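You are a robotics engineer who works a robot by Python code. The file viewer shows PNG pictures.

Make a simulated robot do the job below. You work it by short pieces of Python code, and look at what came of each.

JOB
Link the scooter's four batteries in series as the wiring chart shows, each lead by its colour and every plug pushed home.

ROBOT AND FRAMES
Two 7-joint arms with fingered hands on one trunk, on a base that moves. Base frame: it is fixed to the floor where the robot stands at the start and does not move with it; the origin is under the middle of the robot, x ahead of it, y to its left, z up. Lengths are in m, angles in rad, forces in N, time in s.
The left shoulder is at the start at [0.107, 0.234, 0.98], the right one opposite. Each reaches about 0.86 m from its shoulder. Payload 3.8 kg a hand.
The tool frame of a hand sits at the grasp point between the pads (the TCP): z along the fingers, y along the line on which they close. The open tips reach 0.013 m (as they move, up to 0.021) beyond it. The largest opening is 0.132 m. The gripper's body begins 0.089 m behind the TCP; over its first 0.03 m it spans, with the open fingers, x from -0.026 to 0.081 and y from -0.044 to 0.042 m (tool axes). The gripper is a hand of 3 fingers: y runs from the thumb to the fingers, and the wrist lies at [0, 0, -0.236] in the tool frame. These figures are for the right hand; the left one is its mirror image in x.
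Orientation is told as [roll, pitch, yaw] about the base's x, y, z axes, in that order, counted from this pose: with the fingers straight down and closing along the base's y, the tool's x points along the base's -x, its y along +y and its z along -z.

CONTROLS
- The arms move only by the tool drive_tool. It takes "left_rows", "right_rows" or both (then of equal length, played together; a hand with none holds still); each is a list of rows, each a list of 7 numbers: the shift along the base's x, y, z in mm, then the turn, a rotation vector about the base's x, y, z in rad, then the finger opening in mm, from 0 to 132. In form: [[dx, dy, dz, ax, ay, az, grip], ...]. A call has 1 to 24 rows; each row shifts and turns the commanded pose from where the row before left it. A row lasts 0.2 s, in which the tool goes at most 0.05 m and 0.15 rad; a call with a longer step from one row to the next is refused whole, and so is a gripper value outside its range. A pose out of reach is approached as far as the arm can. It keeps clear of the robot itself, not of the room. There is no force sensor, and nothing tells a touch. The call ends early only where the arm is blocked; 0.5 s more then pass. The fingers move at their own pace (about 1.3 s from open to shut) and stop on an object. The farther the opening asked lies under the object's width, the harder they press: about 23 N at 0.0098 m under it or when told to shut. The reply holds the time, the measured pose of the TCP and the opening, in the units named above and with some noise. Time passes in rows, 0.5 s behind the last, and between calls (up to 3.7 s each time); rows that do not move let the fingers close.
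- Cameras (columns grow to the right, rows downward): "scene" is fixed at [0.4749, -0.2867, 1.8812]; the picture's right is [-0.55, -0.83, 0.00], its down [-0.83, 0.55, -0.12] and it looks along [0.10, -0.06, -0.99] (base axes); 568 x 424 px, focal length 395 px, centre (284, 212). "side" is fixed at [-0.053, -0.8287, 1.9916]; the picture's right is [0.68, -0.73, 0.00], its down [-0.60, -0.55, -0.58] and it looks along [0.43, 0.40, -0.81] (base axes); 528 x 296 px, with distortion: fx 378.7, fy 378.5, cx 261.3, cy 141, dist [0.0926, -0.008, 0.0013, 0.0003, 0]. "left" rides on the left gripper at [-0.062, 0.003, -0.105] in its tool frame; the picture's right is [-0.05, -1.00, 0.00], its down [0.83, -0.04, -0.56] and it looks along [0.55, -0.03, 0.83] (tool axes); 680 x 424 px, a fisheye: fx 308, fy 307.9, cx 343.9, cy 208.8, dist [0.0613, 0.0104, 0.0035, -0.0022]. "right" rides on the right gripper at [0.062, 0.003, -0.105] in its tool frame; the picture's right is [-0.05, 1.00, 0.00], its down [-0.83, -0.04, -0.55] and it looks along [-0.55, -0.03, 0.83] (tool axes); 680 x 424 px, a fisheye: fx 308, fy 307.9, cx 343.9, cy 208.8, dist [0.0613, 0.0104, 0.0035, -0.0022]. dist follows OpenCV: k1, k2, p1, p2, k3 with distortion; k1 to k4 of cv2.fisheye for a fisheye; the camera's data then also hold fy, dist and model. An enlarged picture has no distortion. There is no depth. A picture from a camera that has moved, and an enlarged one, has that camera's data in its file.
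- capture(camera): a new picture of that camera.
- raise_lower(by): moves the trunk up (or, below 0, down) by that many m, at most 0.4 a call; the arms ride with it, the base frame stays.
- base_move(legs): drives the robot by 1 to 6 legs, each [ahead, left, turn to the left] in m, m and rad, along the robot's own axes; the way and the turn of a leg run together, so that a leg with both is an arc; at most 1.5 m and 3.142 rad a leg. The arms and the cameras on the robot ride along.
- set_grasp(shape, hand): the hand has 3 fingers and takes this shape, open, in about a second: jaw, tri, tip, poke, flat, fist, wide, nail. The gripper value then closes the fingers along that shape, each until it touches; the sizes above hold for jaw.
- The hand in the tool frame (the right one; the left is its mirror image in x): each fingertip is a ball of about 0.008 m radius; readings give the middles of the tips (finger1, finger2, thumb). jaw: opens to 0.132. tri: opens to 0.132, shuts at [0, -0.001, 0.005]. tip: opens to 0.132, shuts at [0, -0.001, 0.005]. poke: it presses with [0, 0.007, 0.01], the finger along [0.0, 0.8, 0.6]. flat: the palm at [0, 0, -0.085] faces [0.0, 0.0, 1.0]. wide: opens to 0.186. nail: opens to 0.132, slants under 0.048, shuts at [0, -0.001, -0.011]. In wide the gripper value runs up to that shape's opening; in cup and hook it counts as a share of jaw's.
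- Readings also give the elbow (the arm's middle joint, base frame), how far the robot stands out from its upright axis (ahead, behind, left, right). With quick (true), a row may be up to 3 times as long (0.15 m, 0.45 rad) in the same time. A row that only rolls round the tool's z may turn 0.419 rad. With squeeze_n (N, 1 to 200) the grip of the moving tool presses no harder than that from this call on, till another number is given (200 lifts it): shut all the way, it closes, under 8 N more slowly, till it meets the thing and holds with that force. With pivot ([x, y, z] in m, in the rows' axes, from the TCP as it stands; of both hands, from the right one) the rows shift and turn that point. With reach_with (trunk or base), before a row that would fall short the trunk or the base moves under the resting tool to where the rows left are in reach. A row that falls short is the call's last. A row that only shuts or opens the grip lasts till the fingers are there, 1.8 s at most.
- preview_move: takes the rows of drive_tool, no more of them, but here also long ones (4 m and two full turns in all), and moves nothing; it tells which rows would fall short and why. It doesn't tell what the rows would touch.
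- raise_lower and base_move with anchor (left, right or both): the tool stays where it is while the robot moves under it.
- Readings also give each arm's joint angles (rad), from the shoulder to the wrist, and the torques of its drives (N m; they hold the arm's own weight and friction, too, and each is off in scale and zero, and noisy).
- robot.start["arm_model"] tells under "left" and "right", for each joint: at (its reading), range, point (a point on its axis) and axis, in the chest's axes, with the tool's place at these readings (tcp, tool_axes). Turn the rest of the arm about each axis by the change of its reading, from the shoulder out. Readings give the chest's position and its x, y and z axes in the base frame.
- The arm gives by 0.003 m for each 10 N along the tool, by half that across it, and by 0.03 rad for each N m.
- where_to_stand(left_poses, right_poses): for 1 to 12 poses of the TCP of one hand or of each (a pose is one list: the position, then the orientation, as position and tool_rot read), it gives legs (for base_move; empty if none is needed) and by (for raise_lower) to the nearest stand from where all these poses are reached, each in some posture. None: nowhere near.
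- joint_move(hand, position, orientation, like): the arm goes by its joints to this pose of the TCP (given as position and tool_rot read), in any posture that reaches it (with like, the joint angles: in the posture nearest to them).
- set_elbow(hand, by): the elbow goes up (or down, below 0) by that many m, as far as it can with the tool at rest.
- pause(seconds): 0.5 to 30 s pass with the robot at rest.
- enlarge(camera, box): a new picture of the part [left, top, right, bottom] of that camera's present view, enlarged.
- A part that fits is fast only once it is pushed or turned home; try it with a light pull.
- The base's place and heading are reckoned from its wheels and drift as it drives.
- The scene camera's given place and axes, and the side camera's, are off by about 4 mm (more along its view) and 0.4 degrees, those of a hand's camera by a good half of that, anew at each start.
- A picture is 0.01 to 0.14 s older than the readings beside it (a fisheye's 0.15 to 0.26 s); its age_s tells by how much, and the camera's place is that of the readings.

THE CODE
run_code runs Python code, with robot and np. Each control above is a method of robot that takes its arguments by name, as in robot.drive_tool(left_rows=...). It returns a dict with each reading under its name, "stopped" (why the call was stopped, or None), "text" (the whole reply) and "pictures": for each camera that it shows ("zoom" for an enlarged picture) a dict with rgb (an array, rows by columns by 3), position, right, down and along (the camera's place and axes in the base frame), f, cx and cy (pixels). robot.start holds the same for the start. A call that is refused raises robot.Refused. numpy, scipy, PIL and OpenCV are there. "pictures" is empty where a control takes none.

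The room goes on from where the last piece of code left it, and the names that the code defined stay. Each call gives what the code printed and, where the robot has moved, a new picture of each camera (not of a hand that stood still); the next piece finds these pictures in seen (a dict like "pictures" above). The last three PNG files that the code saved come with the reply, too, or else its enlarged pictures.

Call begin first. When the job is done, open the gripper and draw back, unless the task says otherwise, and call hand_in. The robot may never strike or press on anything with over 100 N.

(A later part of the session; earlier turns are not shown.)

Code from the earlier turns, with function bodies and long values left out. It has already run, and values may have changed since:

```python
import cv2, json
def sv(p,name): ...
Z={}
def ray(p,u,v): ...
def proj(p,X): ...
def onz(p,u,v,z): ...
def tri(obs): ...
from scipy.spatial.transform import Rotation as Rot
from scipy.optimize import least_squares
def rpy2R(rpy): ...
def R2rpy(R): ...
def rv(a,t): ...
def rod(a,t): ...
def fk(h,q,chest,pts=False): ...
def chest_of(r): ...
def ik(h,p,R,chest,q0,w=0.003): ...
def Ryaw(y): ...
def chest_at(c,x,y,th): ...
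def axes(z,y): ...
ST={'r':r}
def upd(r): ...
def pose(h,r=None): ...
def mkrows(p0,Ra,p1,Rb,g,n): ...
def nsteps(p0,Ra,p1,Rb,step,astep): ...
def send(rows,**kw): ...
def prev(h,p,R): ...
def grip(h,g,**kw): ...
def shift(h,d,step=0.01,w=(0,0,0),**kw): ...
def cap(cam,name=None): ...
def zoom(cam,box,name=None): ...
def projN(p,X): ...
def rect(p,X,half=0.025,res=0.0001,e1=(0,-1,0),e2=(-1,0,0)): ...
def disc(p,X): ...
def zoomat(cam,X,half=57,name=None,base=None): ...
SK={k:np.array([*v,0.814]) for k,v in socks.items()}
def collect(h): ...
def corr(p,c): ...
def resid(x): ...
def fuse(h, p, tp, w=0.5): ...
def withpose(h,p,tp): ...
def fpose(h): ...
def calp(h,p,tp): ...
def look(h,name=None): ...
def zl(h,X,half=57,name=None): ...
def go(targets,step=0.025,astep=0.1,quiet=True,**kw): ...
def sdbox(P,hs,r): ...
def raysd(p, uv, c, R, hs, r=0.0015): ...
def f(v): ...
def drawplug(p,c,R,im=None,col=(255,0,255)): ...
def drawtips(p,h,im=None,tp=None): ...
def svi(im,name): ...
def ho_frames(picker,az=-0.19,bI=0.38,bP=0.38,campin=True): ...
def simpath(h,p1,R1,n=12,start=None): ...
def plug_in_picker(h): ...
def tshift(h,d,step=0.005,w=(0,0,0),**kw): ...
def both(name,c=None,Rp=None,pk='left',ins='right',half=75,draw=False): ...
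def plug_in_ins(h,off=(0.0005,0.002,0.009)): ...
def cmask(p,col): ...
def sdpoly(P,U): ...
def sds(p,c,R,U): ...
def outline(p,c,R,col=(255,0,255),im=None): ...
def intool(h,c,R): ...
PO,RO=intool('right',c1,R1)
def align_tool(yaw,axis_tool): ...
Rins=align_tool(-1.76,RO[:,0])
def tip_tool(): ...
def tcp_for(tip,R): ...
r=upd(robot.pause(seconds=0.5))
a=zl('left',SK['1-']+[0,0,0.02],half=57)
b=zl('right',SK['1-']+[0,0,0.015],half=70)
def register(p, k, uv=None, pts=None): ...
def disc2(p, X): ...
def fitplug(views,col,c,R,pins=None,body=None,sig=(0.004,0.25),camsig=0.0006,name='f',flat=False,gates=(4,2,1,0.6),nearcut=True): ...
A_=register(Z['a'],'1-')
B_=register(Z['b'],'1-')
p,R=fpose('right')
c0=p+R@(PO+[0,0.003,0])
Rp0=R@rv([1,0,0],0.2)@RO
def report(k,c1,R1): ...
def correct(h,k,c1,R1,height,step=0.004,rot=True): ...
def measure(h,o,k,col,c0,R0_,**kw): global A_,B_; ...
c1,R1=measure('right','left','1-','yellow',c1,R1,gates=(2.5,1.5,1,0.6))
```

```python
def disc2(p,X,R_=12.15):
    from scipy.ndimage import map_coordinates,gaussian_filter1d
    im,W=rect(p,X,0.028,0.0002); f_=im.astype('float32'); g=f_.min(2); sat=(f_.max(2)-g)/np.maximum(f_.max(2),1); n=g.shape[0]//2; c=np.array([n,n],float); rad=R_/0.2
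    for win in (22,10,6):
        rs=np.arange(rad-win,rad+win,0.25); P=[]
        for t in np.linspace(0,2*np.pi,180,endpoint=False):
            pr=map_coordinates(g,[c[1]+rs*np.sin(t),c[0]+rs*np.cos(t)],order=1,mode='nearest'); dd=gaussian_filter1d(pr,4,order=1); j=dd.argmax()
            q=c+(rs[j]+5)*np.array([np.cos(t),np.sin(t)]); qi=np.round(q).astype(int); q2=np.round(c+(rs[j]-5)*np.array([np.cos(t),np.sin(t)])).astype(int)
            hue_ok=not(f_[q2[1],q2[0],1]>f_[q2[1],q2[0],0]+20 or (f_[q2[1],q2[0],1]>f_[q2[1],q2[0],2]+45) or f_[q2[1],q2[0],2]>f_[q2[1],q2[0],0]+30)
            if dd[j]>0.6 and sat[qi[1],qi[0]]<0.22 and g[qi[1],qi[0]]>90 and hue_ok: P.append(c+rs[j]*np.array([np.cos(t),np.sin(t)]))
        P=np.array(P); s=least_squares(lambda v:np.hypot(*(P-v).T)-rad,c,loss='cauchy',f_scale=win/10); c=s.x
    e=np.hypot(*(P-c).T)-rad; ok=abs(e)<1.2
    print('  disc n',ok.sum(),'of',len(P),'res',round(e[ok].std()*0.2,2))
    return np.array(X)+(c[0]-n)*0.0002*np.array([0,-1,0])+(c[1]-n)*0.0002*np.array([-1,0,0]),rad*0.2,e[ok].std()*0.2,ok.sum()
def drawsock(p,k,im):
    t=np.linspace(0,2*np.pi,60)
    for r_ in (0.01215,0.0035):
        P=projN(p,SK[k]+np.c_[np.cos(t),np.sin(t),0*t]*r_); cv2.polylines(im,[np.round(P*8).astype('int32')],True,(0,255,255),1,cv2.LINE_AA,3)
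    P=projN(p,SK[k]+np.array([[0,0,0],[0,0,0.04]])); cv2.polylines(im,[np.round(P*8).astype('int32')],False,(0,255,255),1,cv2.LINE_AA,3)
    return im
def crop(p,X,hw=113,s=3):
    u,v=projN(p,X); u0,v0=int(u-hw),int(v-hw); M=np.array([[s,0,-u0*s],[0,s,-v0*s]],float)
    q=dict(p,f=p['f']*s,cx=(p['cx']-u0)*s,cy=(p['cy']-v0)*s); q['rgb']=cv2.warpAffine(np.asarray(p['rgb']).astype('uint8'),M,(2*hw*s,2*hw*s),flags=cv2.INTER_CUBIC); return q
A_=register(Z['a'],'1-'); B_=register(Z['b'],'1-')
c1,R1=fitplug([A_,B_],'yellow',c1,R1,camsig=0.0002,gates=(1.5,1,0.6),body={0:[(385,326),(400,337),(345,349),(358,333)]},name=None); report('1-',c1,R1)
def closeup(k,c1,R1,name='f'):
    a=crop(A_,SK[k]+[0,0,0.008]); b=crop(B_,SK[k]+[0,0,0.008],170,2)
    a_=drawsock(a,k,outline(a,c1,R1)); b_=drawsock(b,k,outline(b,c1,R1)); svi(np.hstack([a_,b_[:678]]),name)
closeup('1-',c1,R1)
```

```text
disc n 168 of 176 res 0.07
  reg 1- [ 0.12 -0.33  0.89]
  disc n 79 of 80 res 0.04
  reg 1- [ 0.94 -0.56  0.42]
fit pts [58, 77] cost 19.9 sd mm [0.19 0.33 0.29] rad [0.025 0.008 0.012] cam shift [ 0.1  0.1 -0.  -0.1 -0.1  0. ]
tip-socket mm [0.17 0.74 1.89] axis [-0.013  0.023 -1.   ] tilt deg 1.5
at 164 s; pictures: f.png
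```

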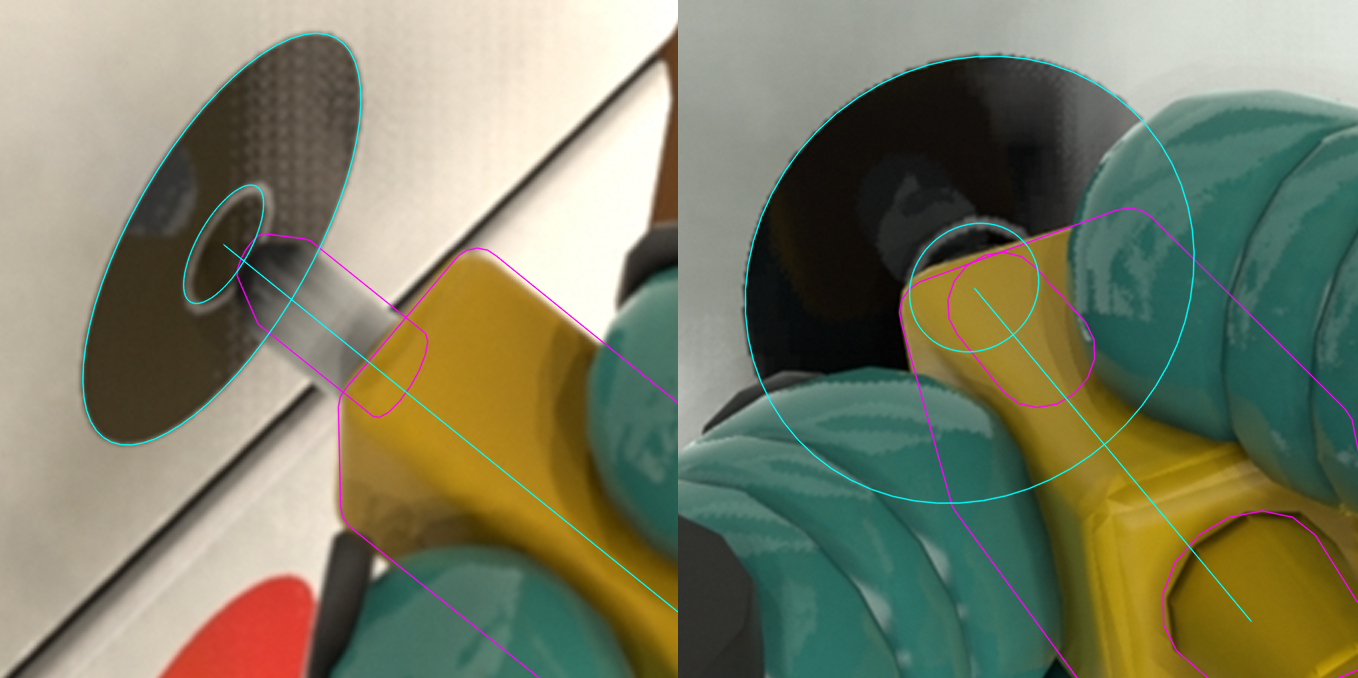

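```python
shift('right',[-0.0001,-0.0005,0])
shift('right',[0,0,-0.007],step=0.002)
c1=c1+[-0.0001,-0.0005,-0.007]
c1,R1=measure('right','left','1-','yellow',c1,R1,gates=(2.5,1.5,1,0.6),name=None); closeup('1-',c1,R1)
print(fpose('right')[0],ST['r']['right_joint torques'])
```

```text
disc n 168 of 172 res 0.06
  reg 1- [ 0.08 -0.31  0.81]
  disc n 73 of 74 res 0.03
  reg 1- [ 1.14 -0.58  0.48]
fit pts [55, 65] cost 13.4 sd mm [0.22 0.4  0.34] rad [0.031 0.01  0.017] cam shift [-0. -0. -0.  0.  0.  0.]
tip-socket mm [-0.33  0.55 -1.77] axis [-0.037  0.021 -0.999] tilt deg 2.5
0.0005 [[0.0121, 0.011, 0.0051], [-0.0124, 0.0035, 0.0039], [-0.0001, -0.0057, 0.0023]]
[ 0.6775 -0.2     0.8657] [19.18, 5.08, 5.58, -0.07, 0.17, 0.04, 0.03]
at 166 s; pictures: scene, right, side, h.png, f.png
```

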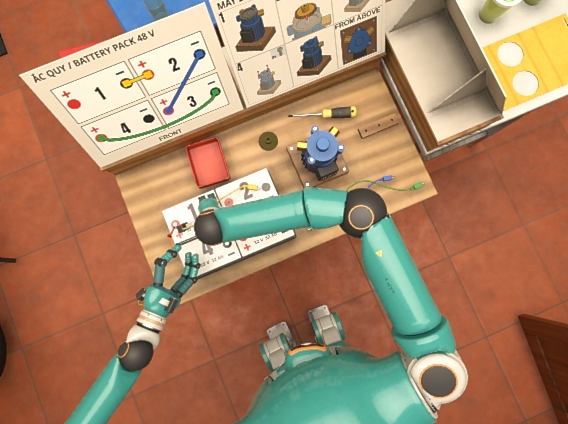

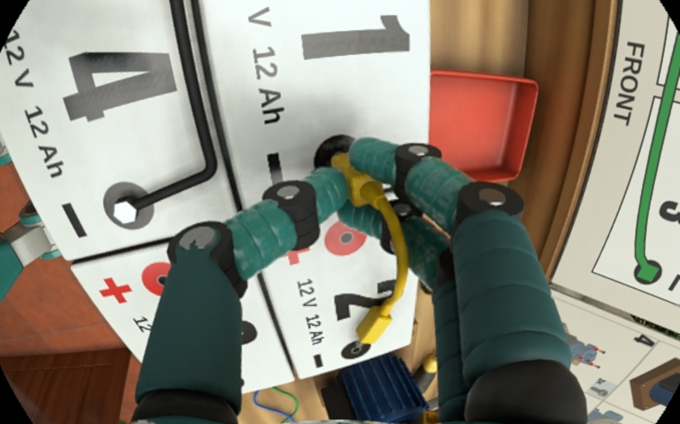

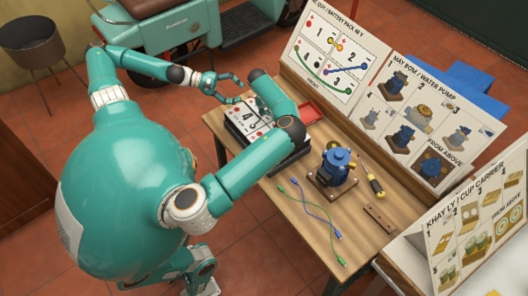

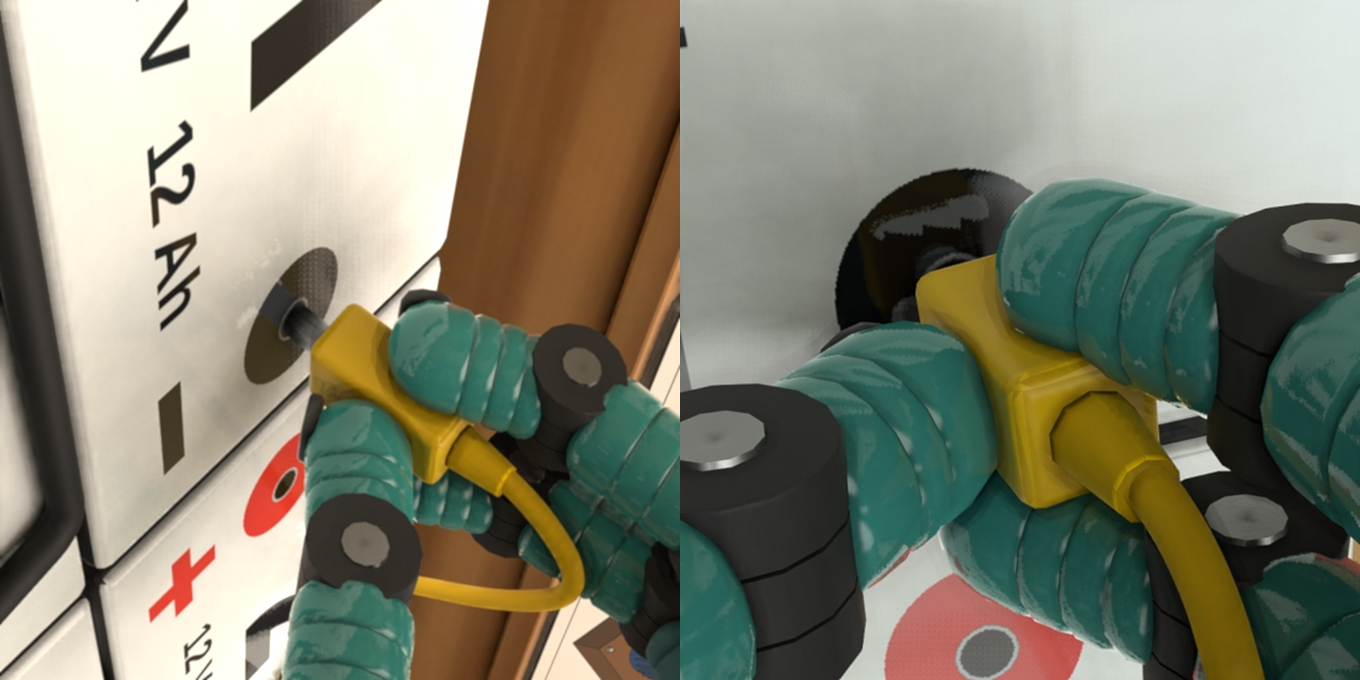

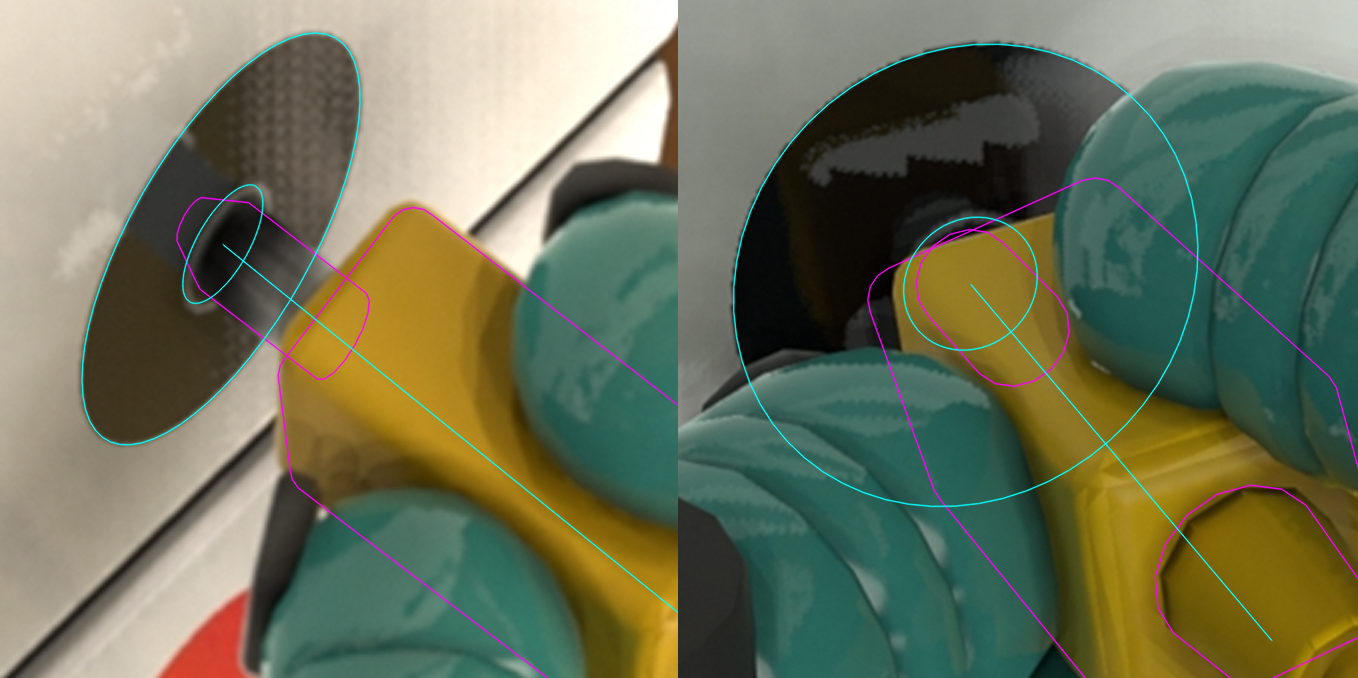

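```python
def watch(h,o,k,name='h'):
    upd(robot.pause(seconds=0.5))
    a=zl(o,SK[k]+[0,0,0.015],half=57); b=zl(h,SK[k]+[0,0,0.015],half=70); Z['a']=a; Z['b']=b
    svi(np.hstack([crop(a,SK[k]+[0,0,0.014],170,2)['rgb'],b['rgb']]),name)
    print(fpose(h)[0],ST['r'][h+'_joint torques'],ST['r'][h+'_opening'],ST['r'][h+'_fingertips'])
watch('right','left','1-','h0')
shift('right',[0,0,-0.004],step=0.001)
watch('right','left','1-')
```

```text
[ 0.6775 -0.2     0.8657] [19.63, 5.17, 5.6, 0.08, 0.16, 0.09, 0.05] 0.0005 [[0.0121, 0.011, 0.0051], [-0.0124, 0.0035, 0.0039], [-0.0001, -0.0057, 0.0023]]
[ 0.6785 -0.2     0.863 ] [17.48, 3.94, 5.01, 0.2, 0.31, 0.03, 0.05] 0.0006 [[0.0121, 0.011, 0.0051], [-0.0124, 0.0035, 0.0039], [0.0001, -0.0056, 0.0022]]
at 169 s; pictures: scene, side, h0.png, h.png
```

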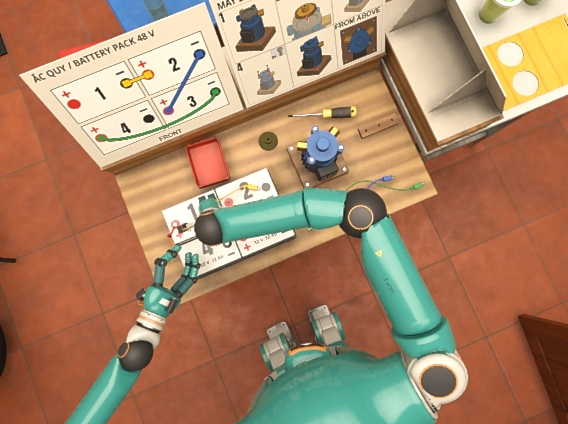

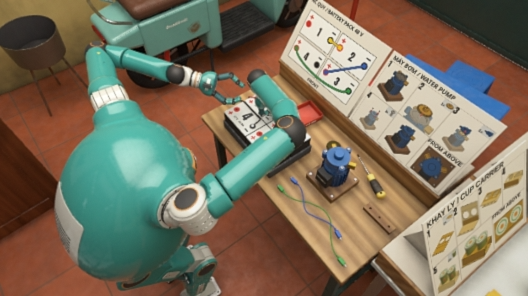

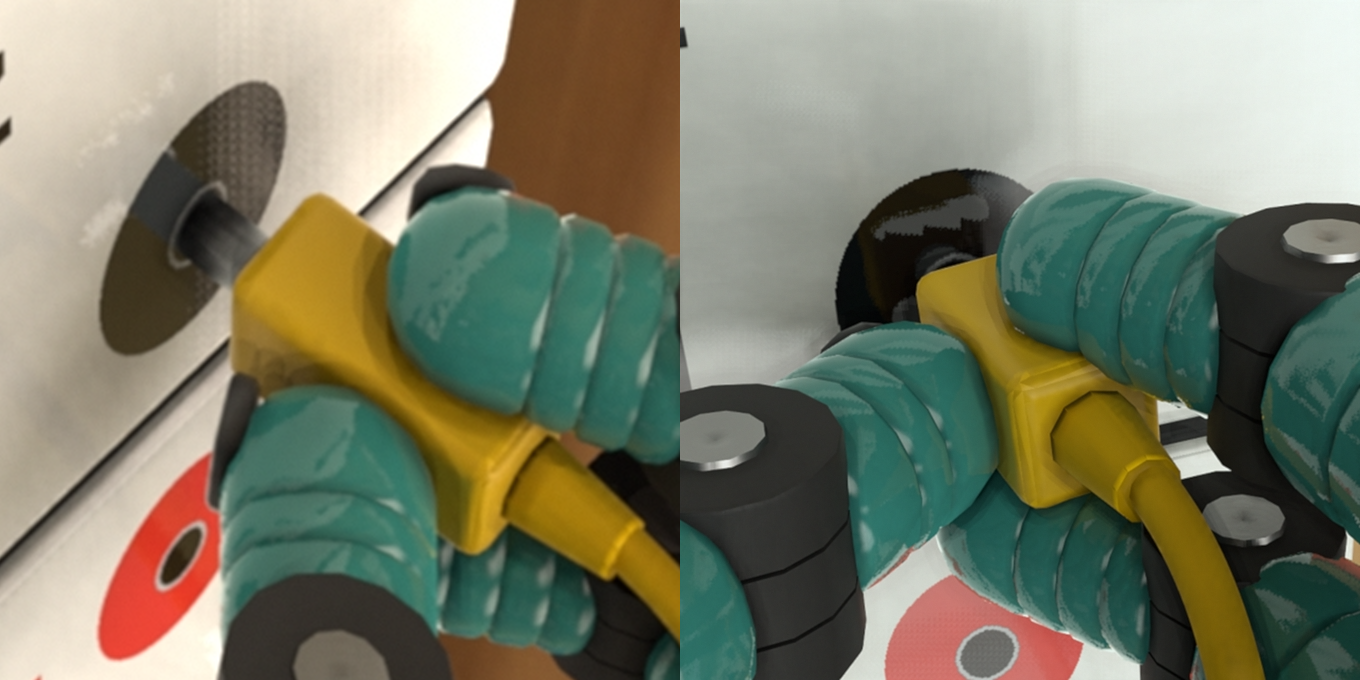

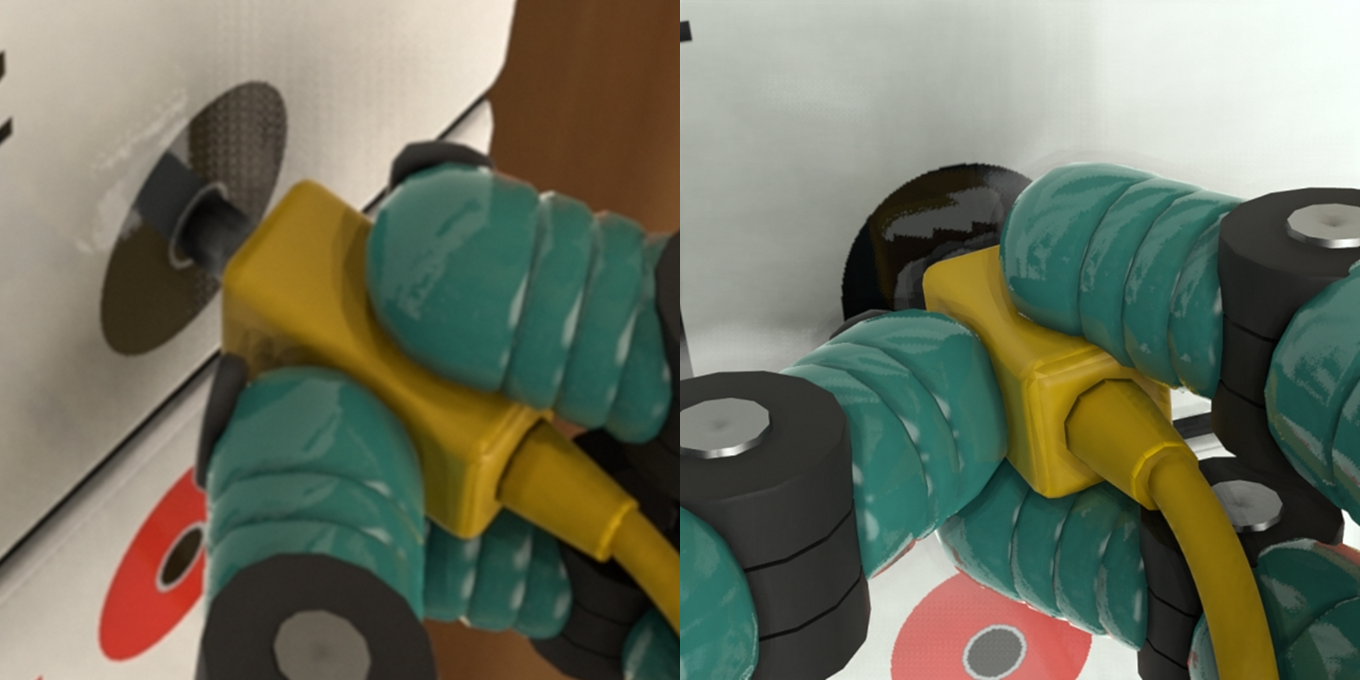

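```python
def cmask(p,col):
    hsv=cv2.cvtColor(cv2.GaussianBlur(np.asarray(p['rgb']).astype('uint8'),(3,3),0),cv2.COLOR_RGB2HSV).astype(int); Hh,Sa,V=hsv[...,0]*2,hsv[...,1],hsv[...,2]
    m={'yellow':(Hh>37)&(Hh<66)&(Sa>115)&(V>60)|(Hh>50)&(Hh<66)&(Sa>70)&(V>225),'blue':(Hh>205)&(Hh<250)&(Sa>55)&(V>35),'green':(Hh>80)&(Hh<145)&(Sa>70)&(V>30)}[col]
    m=cv2.morphologyEx(m.astype('uint8'),cv2.MORPH_OPEN,np.ones((5,5),'uint8')); m=cv2.morphologyEx(m,cv2.MORPH_CLOSE,np.ones((5,5),'uint8'))
    occ=((Hh>140)&(Hh<200)&(Sa>50)&(V>30))
    return m,occ
A_=register(Z['a'],'1-'); B_=register(Z['b'],'1-')
c1,R1=fitplug([A_,B_],'yellow',c1+[0,0,-0.0015],R1,camsig=0.0002,gates=(2.5,1.5,1,0.6)); report('1-',c1,R1); print(intool('right',c1,R1))
```

```text
disc n 141 of 141 res 0.06
  reg 1- [ 0.1  -0.31  0.82]
  disc n 68 of 69 res 0.04
  reg 1- [ 0.11 -0.39  0.2 ]
fit pts [58, 78] cost 12.9 sd mm [0.2  0.32 0.3 ] rad [0.024 0.007 0.009] cam shift [ 0.  0. -0. -0. -0.  0.]
tip-socket mm [ 0.79 -0.55 -3.72] axis [-0.03 -0.01 -1.  ] tilt deg 1.8
(array([0.0011, 0.0067, 0.0068]), array([[-0.0659,  0.9894,  0.1297],
       [-0.334 , -0.1444,  0.9314],
       [ 0.9403,  0.018 ,  0.34  ]]))
at 169 s; pictures: f.png
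```

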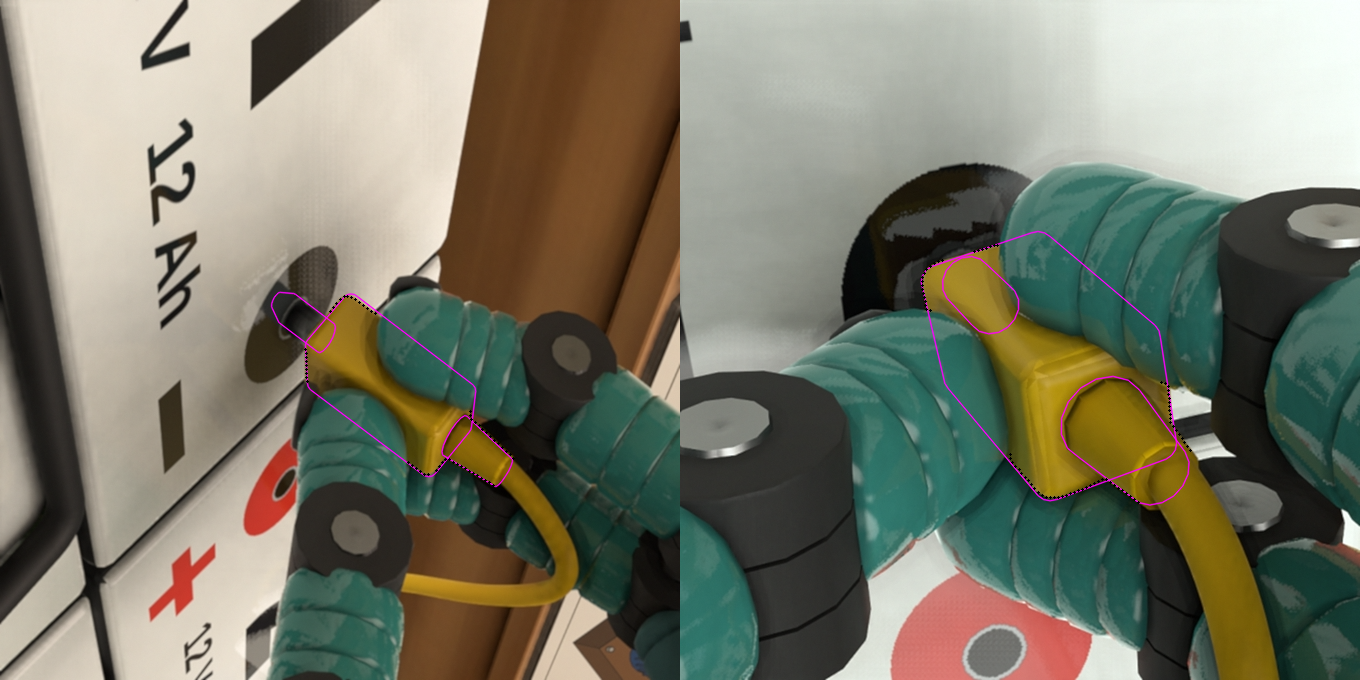

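```python
shift('right',[-0.0012,0.0003,-0.004],step=0.001,squeeze_n=200)
c1,R1=measure('right','left','1-','yellow',c1+[-0.0005,0,-0.002],R1,gates=(3,1.5,1,0.6)); print(intool('right',c1,R1)[0])
print(fpose('right')[0],ST['r']['right_joint torques'])
```

```text
disc n 135 of 135 res 0.06
  reg 1- [ 0.08 -0.32  0.81]
  disc n 66 of 66 res 0.03
  reg 1- [ 0.69  0.76 -0.23]
fit pts [47, 64] cost 8.5 sd mm [0.21 0.33 0.29] rad [0.029 0.008 0.009] cam shift [-0.1 -0.  -0.   0.1  0.   0. ]
tip-socket mm [ 1.16 -0.85 -4.02] axis [-0.086 -0.035 -0.996] tilt deg 5.3
0.0002 [[0.0121, 0.0123, 0.0072], [-0.0124, 0.0012, 0.0027], [-0.0006, -0.0014, -0.0005]]
[0.0031 0.0097 0.0051]
[ 0.6775 -0.2011  0.86  ] [16.74, 3.25, 4.3, 0.44, 0.46, 0.23, 0.08]
at 170 s; pictures: scene, side, h.png, f.png
```

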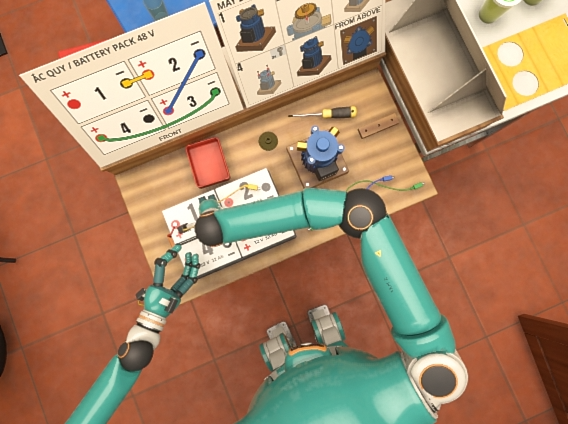

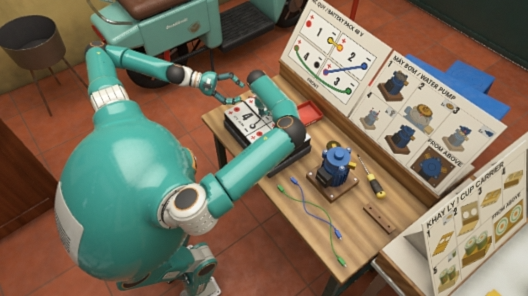

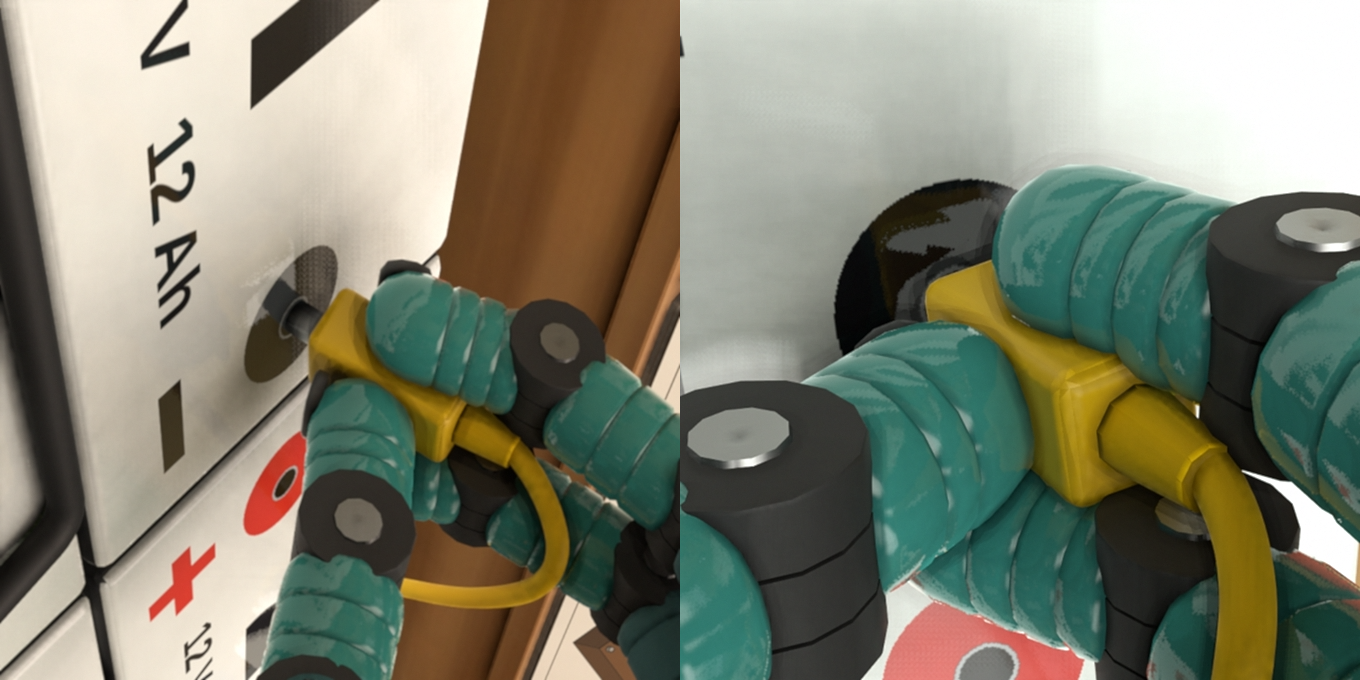

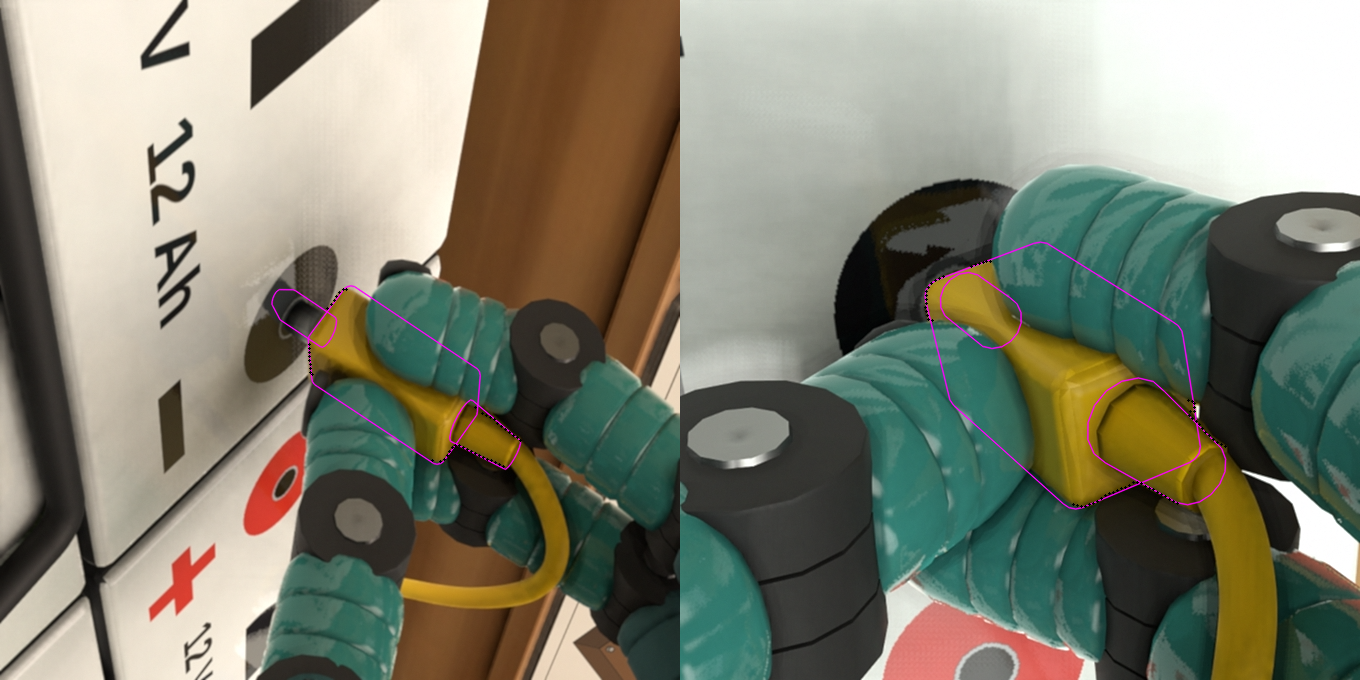

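```python
shift('right',[-0.003,0.0012,0.0],step=0.001)
c1,R1=measure('right','left','1-','yellow',c1+[-0.002,0.001,-0.0005],R1,gates=(3,1.5,1,0.6)); print(intool('right',c1,R1)[0])
print(fpose('right')[0],ST['r']['right_joint torques'])
```

```text
disc n 130 of 130 res 0.07
  reg 1- [ 0.14 -0.32  0.88]
  disc n 56 of 56 res 0.03
  reg 1- [-0.11  0.02 -0.03]
fit pts [43, 52] cost 9.7 sd mm [0.25 0.35 0.31] rad [0.038 0.009 0.009] cam shift [-0.1 -0.  -0.   0.1  0.   0. ]
tip-socket mm [-0.04 -1.12 -4.08] axis [-0.109 -0.05  -0.993] tilt deg 6.9
0.0002 [[0.0123, 0.0134, 0.0073], [-0.0125, 0.0011, 0.0022], [0.0, 0.0, 0.0001]]
[0.0017 0.0097 0.0048]
[ 0.6772 -0.1997  0.8596] [16.96, 2.57, 5.09, 1.0, 0.81, 0.06, -0.04]
at 172 s; pictures: scene, side, h.png, f.png
```

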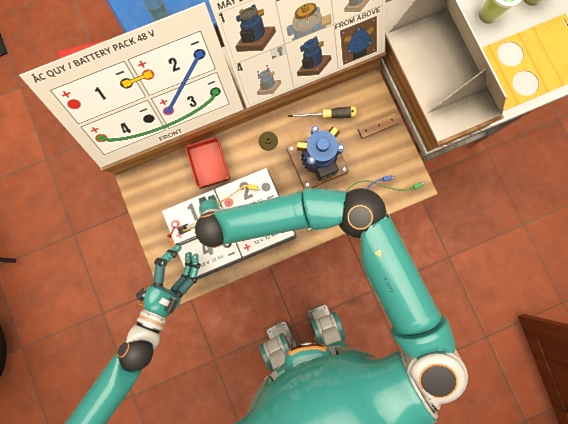

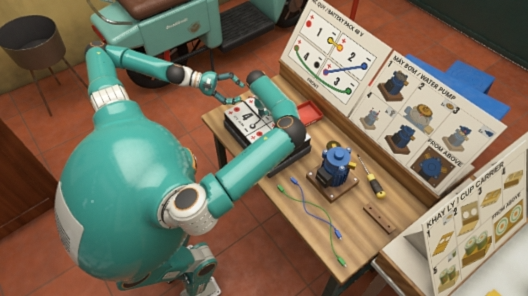

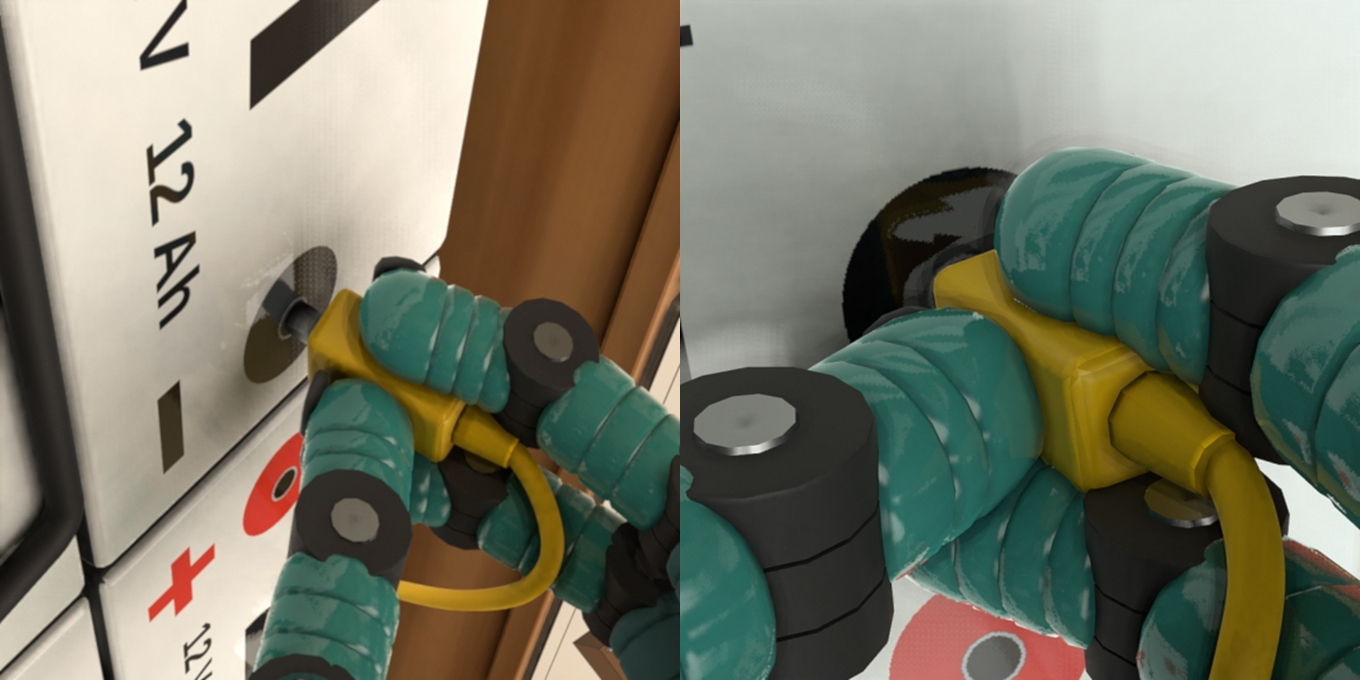

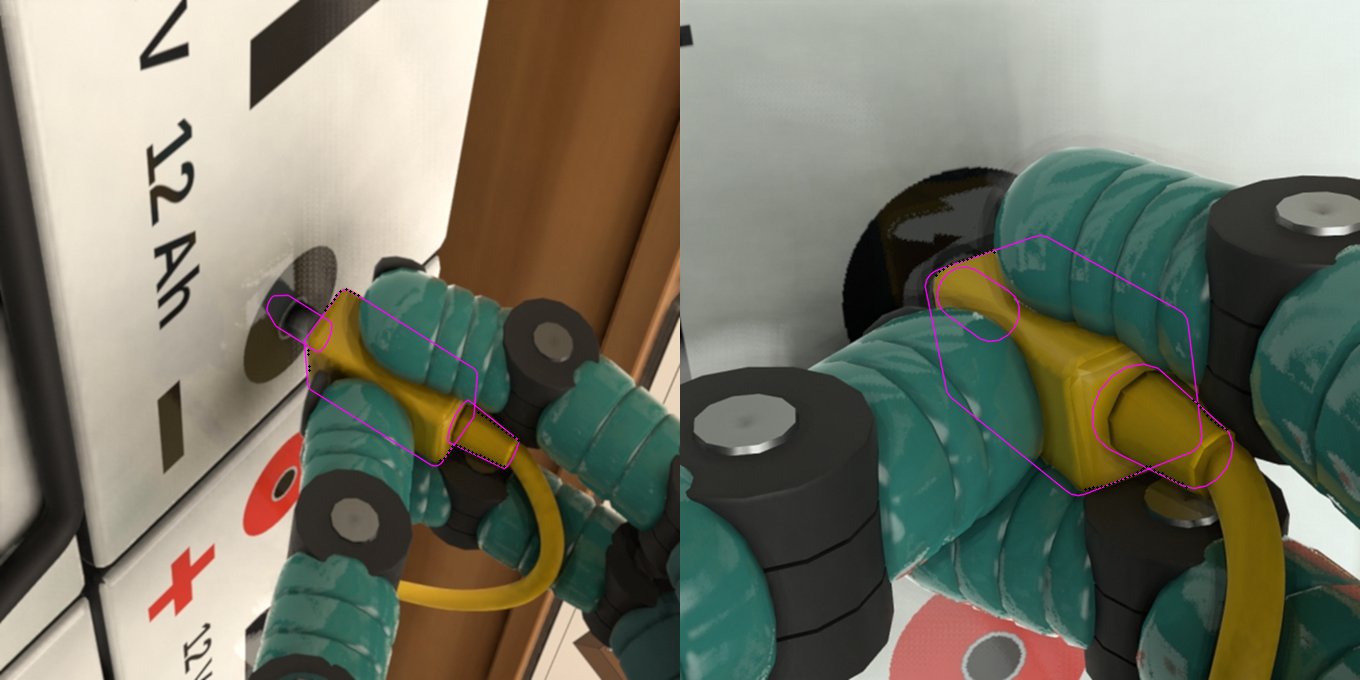

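```python
for i in range(2):
    shift('right',[0,0,-0.0] if False else [0.0,0,0.002],step=0.001)
    c1,R1=measure('right','left','1-','yellow',c1,R1,gates=(2.5,1.5,1,0.6),name='f%d'%i); print(intool('right',c1,R1)[0])
    print(fpose('right')[0],ST['r']['right_joint torques'])
```

```text
disc n 131 of 131 res 0.06
  reg 1- [ 0.07 -0.31  0.8 ]
  disc n 58 of 58 res 0.04
  reg 1- [ 0.06  0.46 -0.22]
fit pts [46, 65] cost 9.7 sd mm [0.21 0.33 0.29] rad [0.03  0.009 0.009] cam shift [-0.1 -0.  -0.   0.1  0.   0. ]
tip-socket mm [ 1.02 -1.3  -4.08] axis [-0.08  -0.047 -0.996] tilt deg 5.3
0.0002 [[0.0114, 0.013, 0.0082], [-0.0125, 0.0011, 0.0022], [0.0, 0.0, 0.0001]]
[0.0019 0.0103 0.0059]
[ 0.6766 -0.1999  0.8605] [19.2, 3.99, 6.25, 0.35, 0.54, 0.02, 0.06]
  disc n 140 of 140 res 0.06
  reg 1- [-0.23 -0.12  0.05]
  disc n 59 of 59 res 0.03
  reg 1- [ 0.54 -0.05  0.14]
fit pts [48, 64] cost 7.3 sd mm [0.21 0.33 0.29] rad [0.027 0.008 0.009] cam shift [-0.1 -0.  -0.   0.1  0.   0. ]
tip-socket mm [ 1.14 -1.13 -3.96] axis [-0.063 -0.044 -0.997] tilt deg 4.4
0.0002 [[0.0114, 0.013, 0.0082], [-0.0125, 0.0011, 0.0022], [0.0, 0.0, 0.0001]]
[0.0016 0.0111 0.0059]
[ 0.6757 -0.1994  0.8604] [19.86, 4.53, 5.93, 0.53, 0.67, -0.29, 0.04]
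at 174 s; pictures: scene, side, f0.png, h.png, f1.png
```

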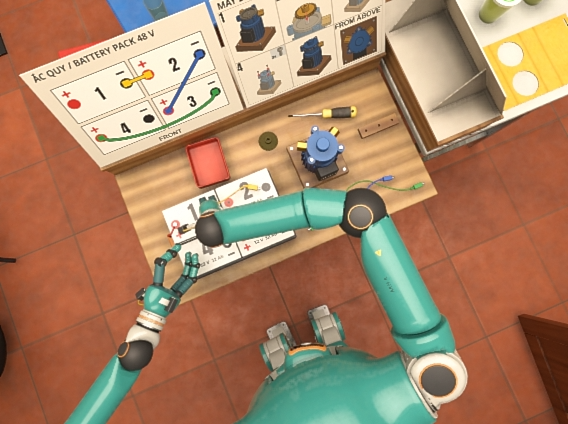

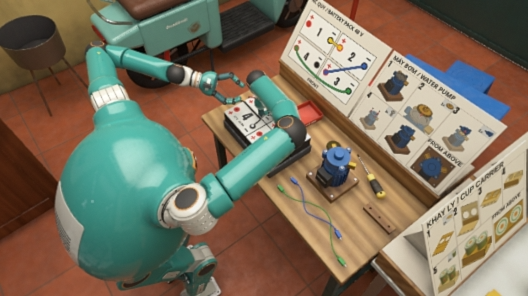

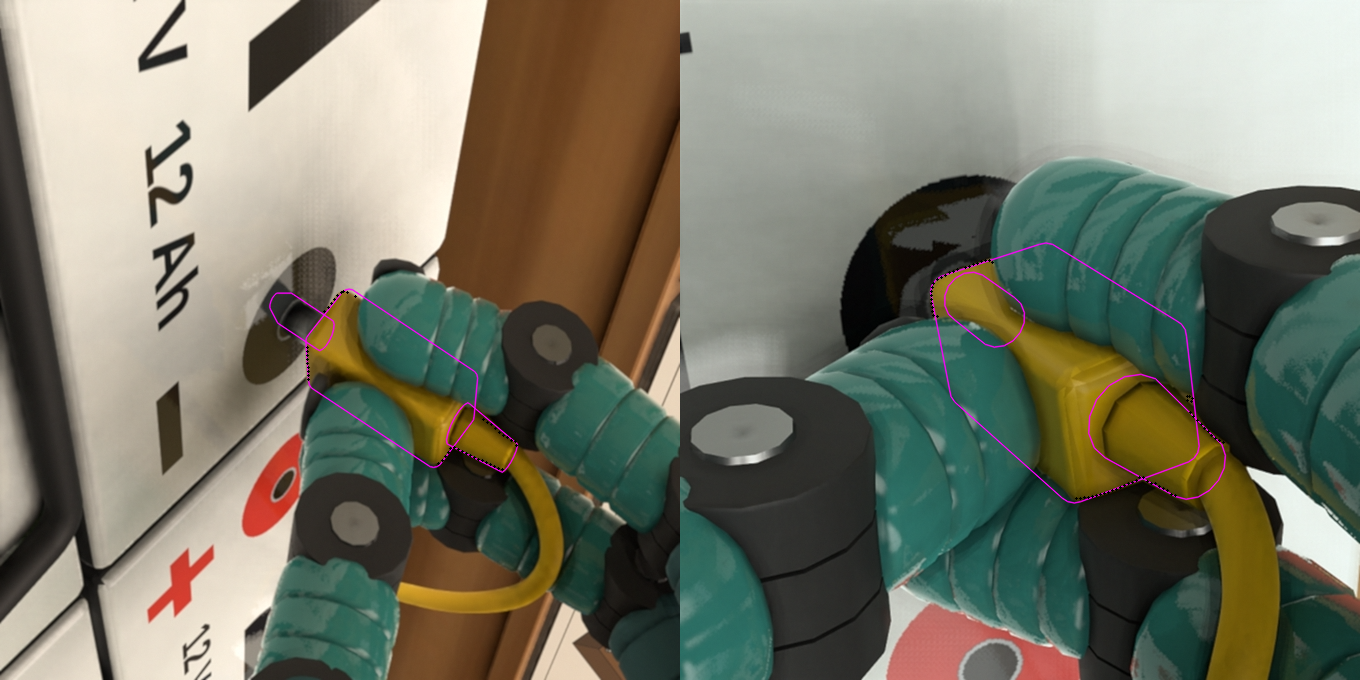

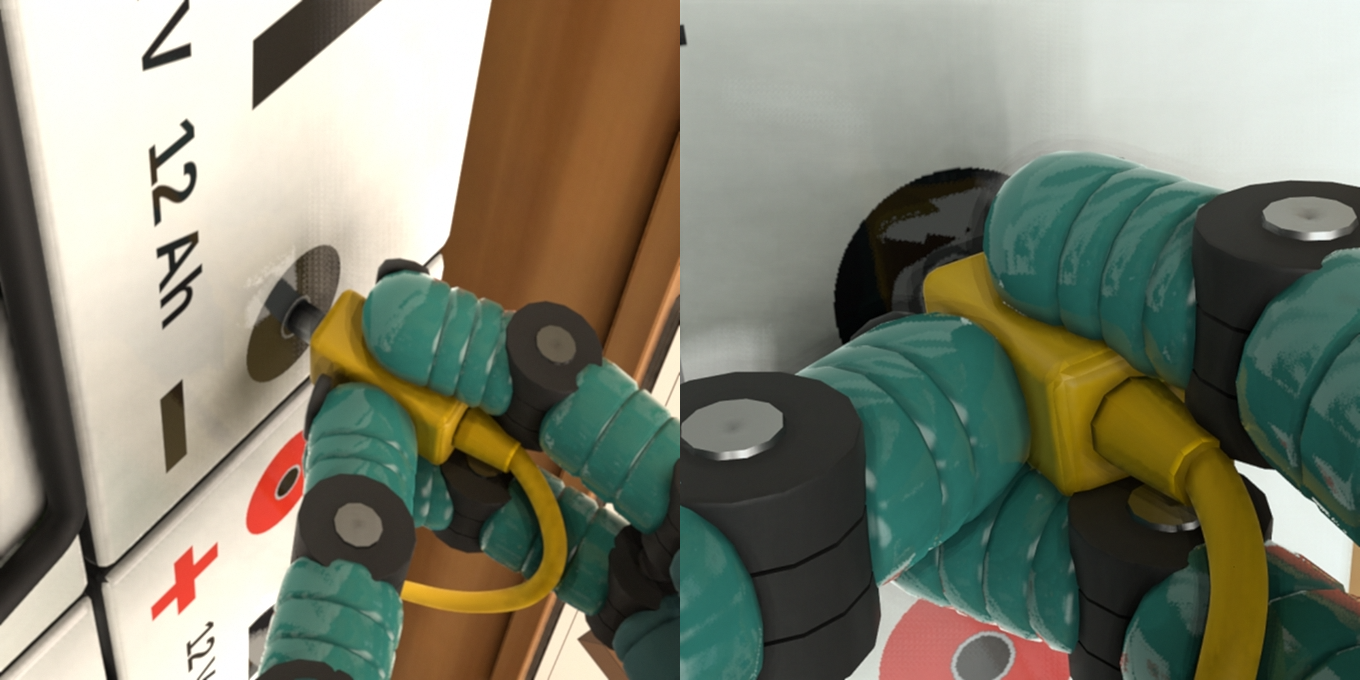

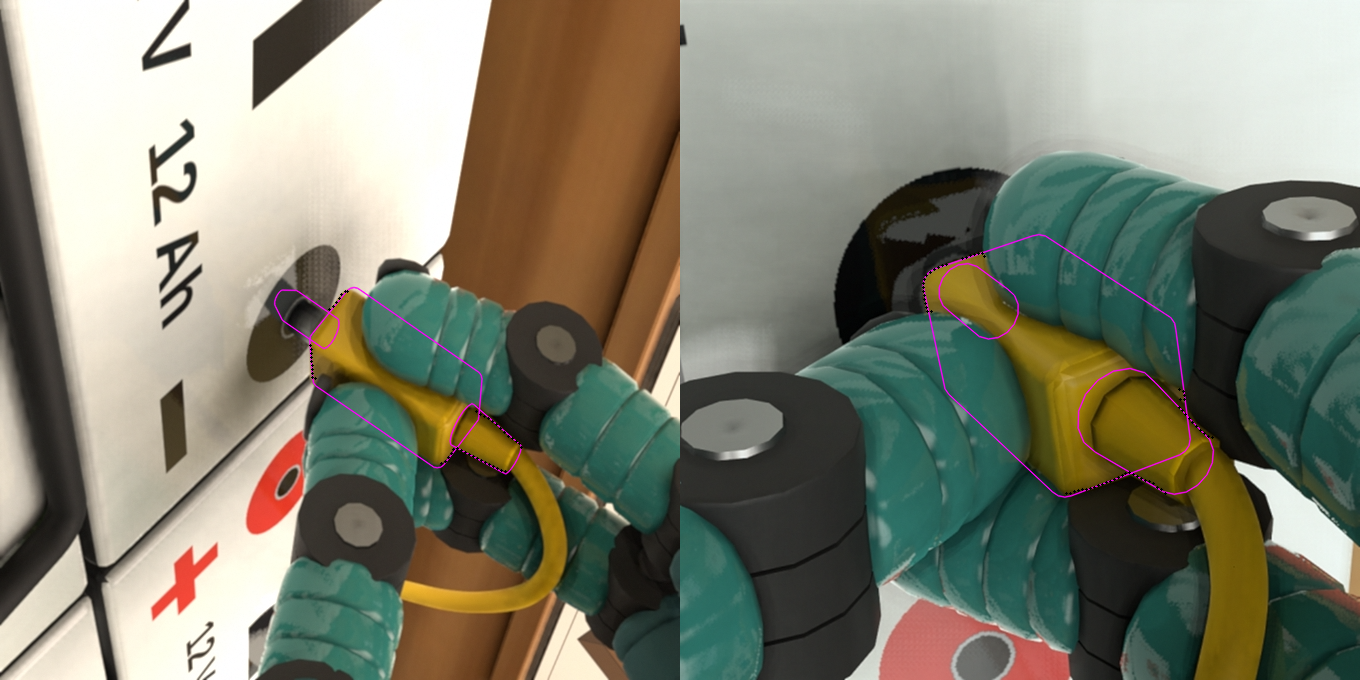

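```python
def straighten(h,k,c1,R1,frac=1.0,d=(0,0,0)):
    p,R=fpose(h); piv=SK[k]+[0,0,-0.001]
    w=np.cross(R1[:,0],[0,0,-1.])*frac; Q=Rot.from_rotvec(w).as_matrix()
    shift(h,piv+Q@(p-piv)-p+np.array(d),step=0.001,w=w)
    return piv+Q@(c1-piv)+np.array(d),Q@R1
c1,R1=straighten('right','1-',c1,R1)
c1,R1=measure('right','left','1-','yellow',c1,R1,gates=(2.5,1.5,1,0.6),name=None); print(intool('right',c1,R1)[0])
print(fpose('right')[0],ST['r']['right_joint torques'])
shift('right',[0,0,-0.005],step=0.001)
c1,R1=measure('right','left','1-','yellow',c1+[0,0,-0.0015],R1,gates=(3,1.5,1,0.6)); print(intool('right',c1,R1)[0])
print(fpose('right')[0],ST['r']['right_joint torques'])
```

```text
disc n 140 of 141 res 0.06
  reg 1- [-0.24 -0.14  0.09]
  disc n 61 of 61 res 0.03
  reg 1- [ 0.85 -0.27  0.35]
fit pts [46, 66] cost 8.8 sd mm [0.22 0.32 0.29] rad [0.028 0.008 0.009] cam shift [-0.1 -0.  -0.   0.1  0.   0. ]
tip-socket mm [ 1.15 -1.21 -3.8 ] axis [-0.005 -0.001 -1.   ] tilt deg 0.3
0.0002 [[0.0114, 0.013, 0.0082], [-0.0125, 0.0011, 0.0022], [0.0, 0.0, 0.0001]]
[0.0013 0.0115 0.006 ]
[ 0.6739 -0.2001  0.8599] [20.47, 4.78, 7.1, 0.12, 0.44, -0.1, 0.02]
  disc n 131 of 131 res 0.05
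  reg 1- [-0.91 -0.45  0.14]
  disc n 56 of 56 res 0.03
  reg 1- [ 0.48 -0.49  0.36]
fit pts [36, 59] cost 12.1 sd mm [0.22 0.33 0.29] rad [0.032 0.009 0.01 ] cam shift [-0.1 -0.  -0.   0.1  0.   0. ]
tip-socket mm [ 1.19 -1.14 -3.97] axis [-0.044 -0.006 -0.999] tilt deg 2.5
0.0002 [[0.0114, 0.013, 0.0082], [-0.0125, 0.0011, 0.0022], [0.0005, 0.0012, -0.0007]]
[0.0012 0.0122 0.0047]
[ 0.6747 -0.1997  0.8581] [15.98, 3.0, 4.46, 0.66, 0.87, 0.0, 0.1]
at 177 s; pictures: scene, right, side, h.png, f.png
```

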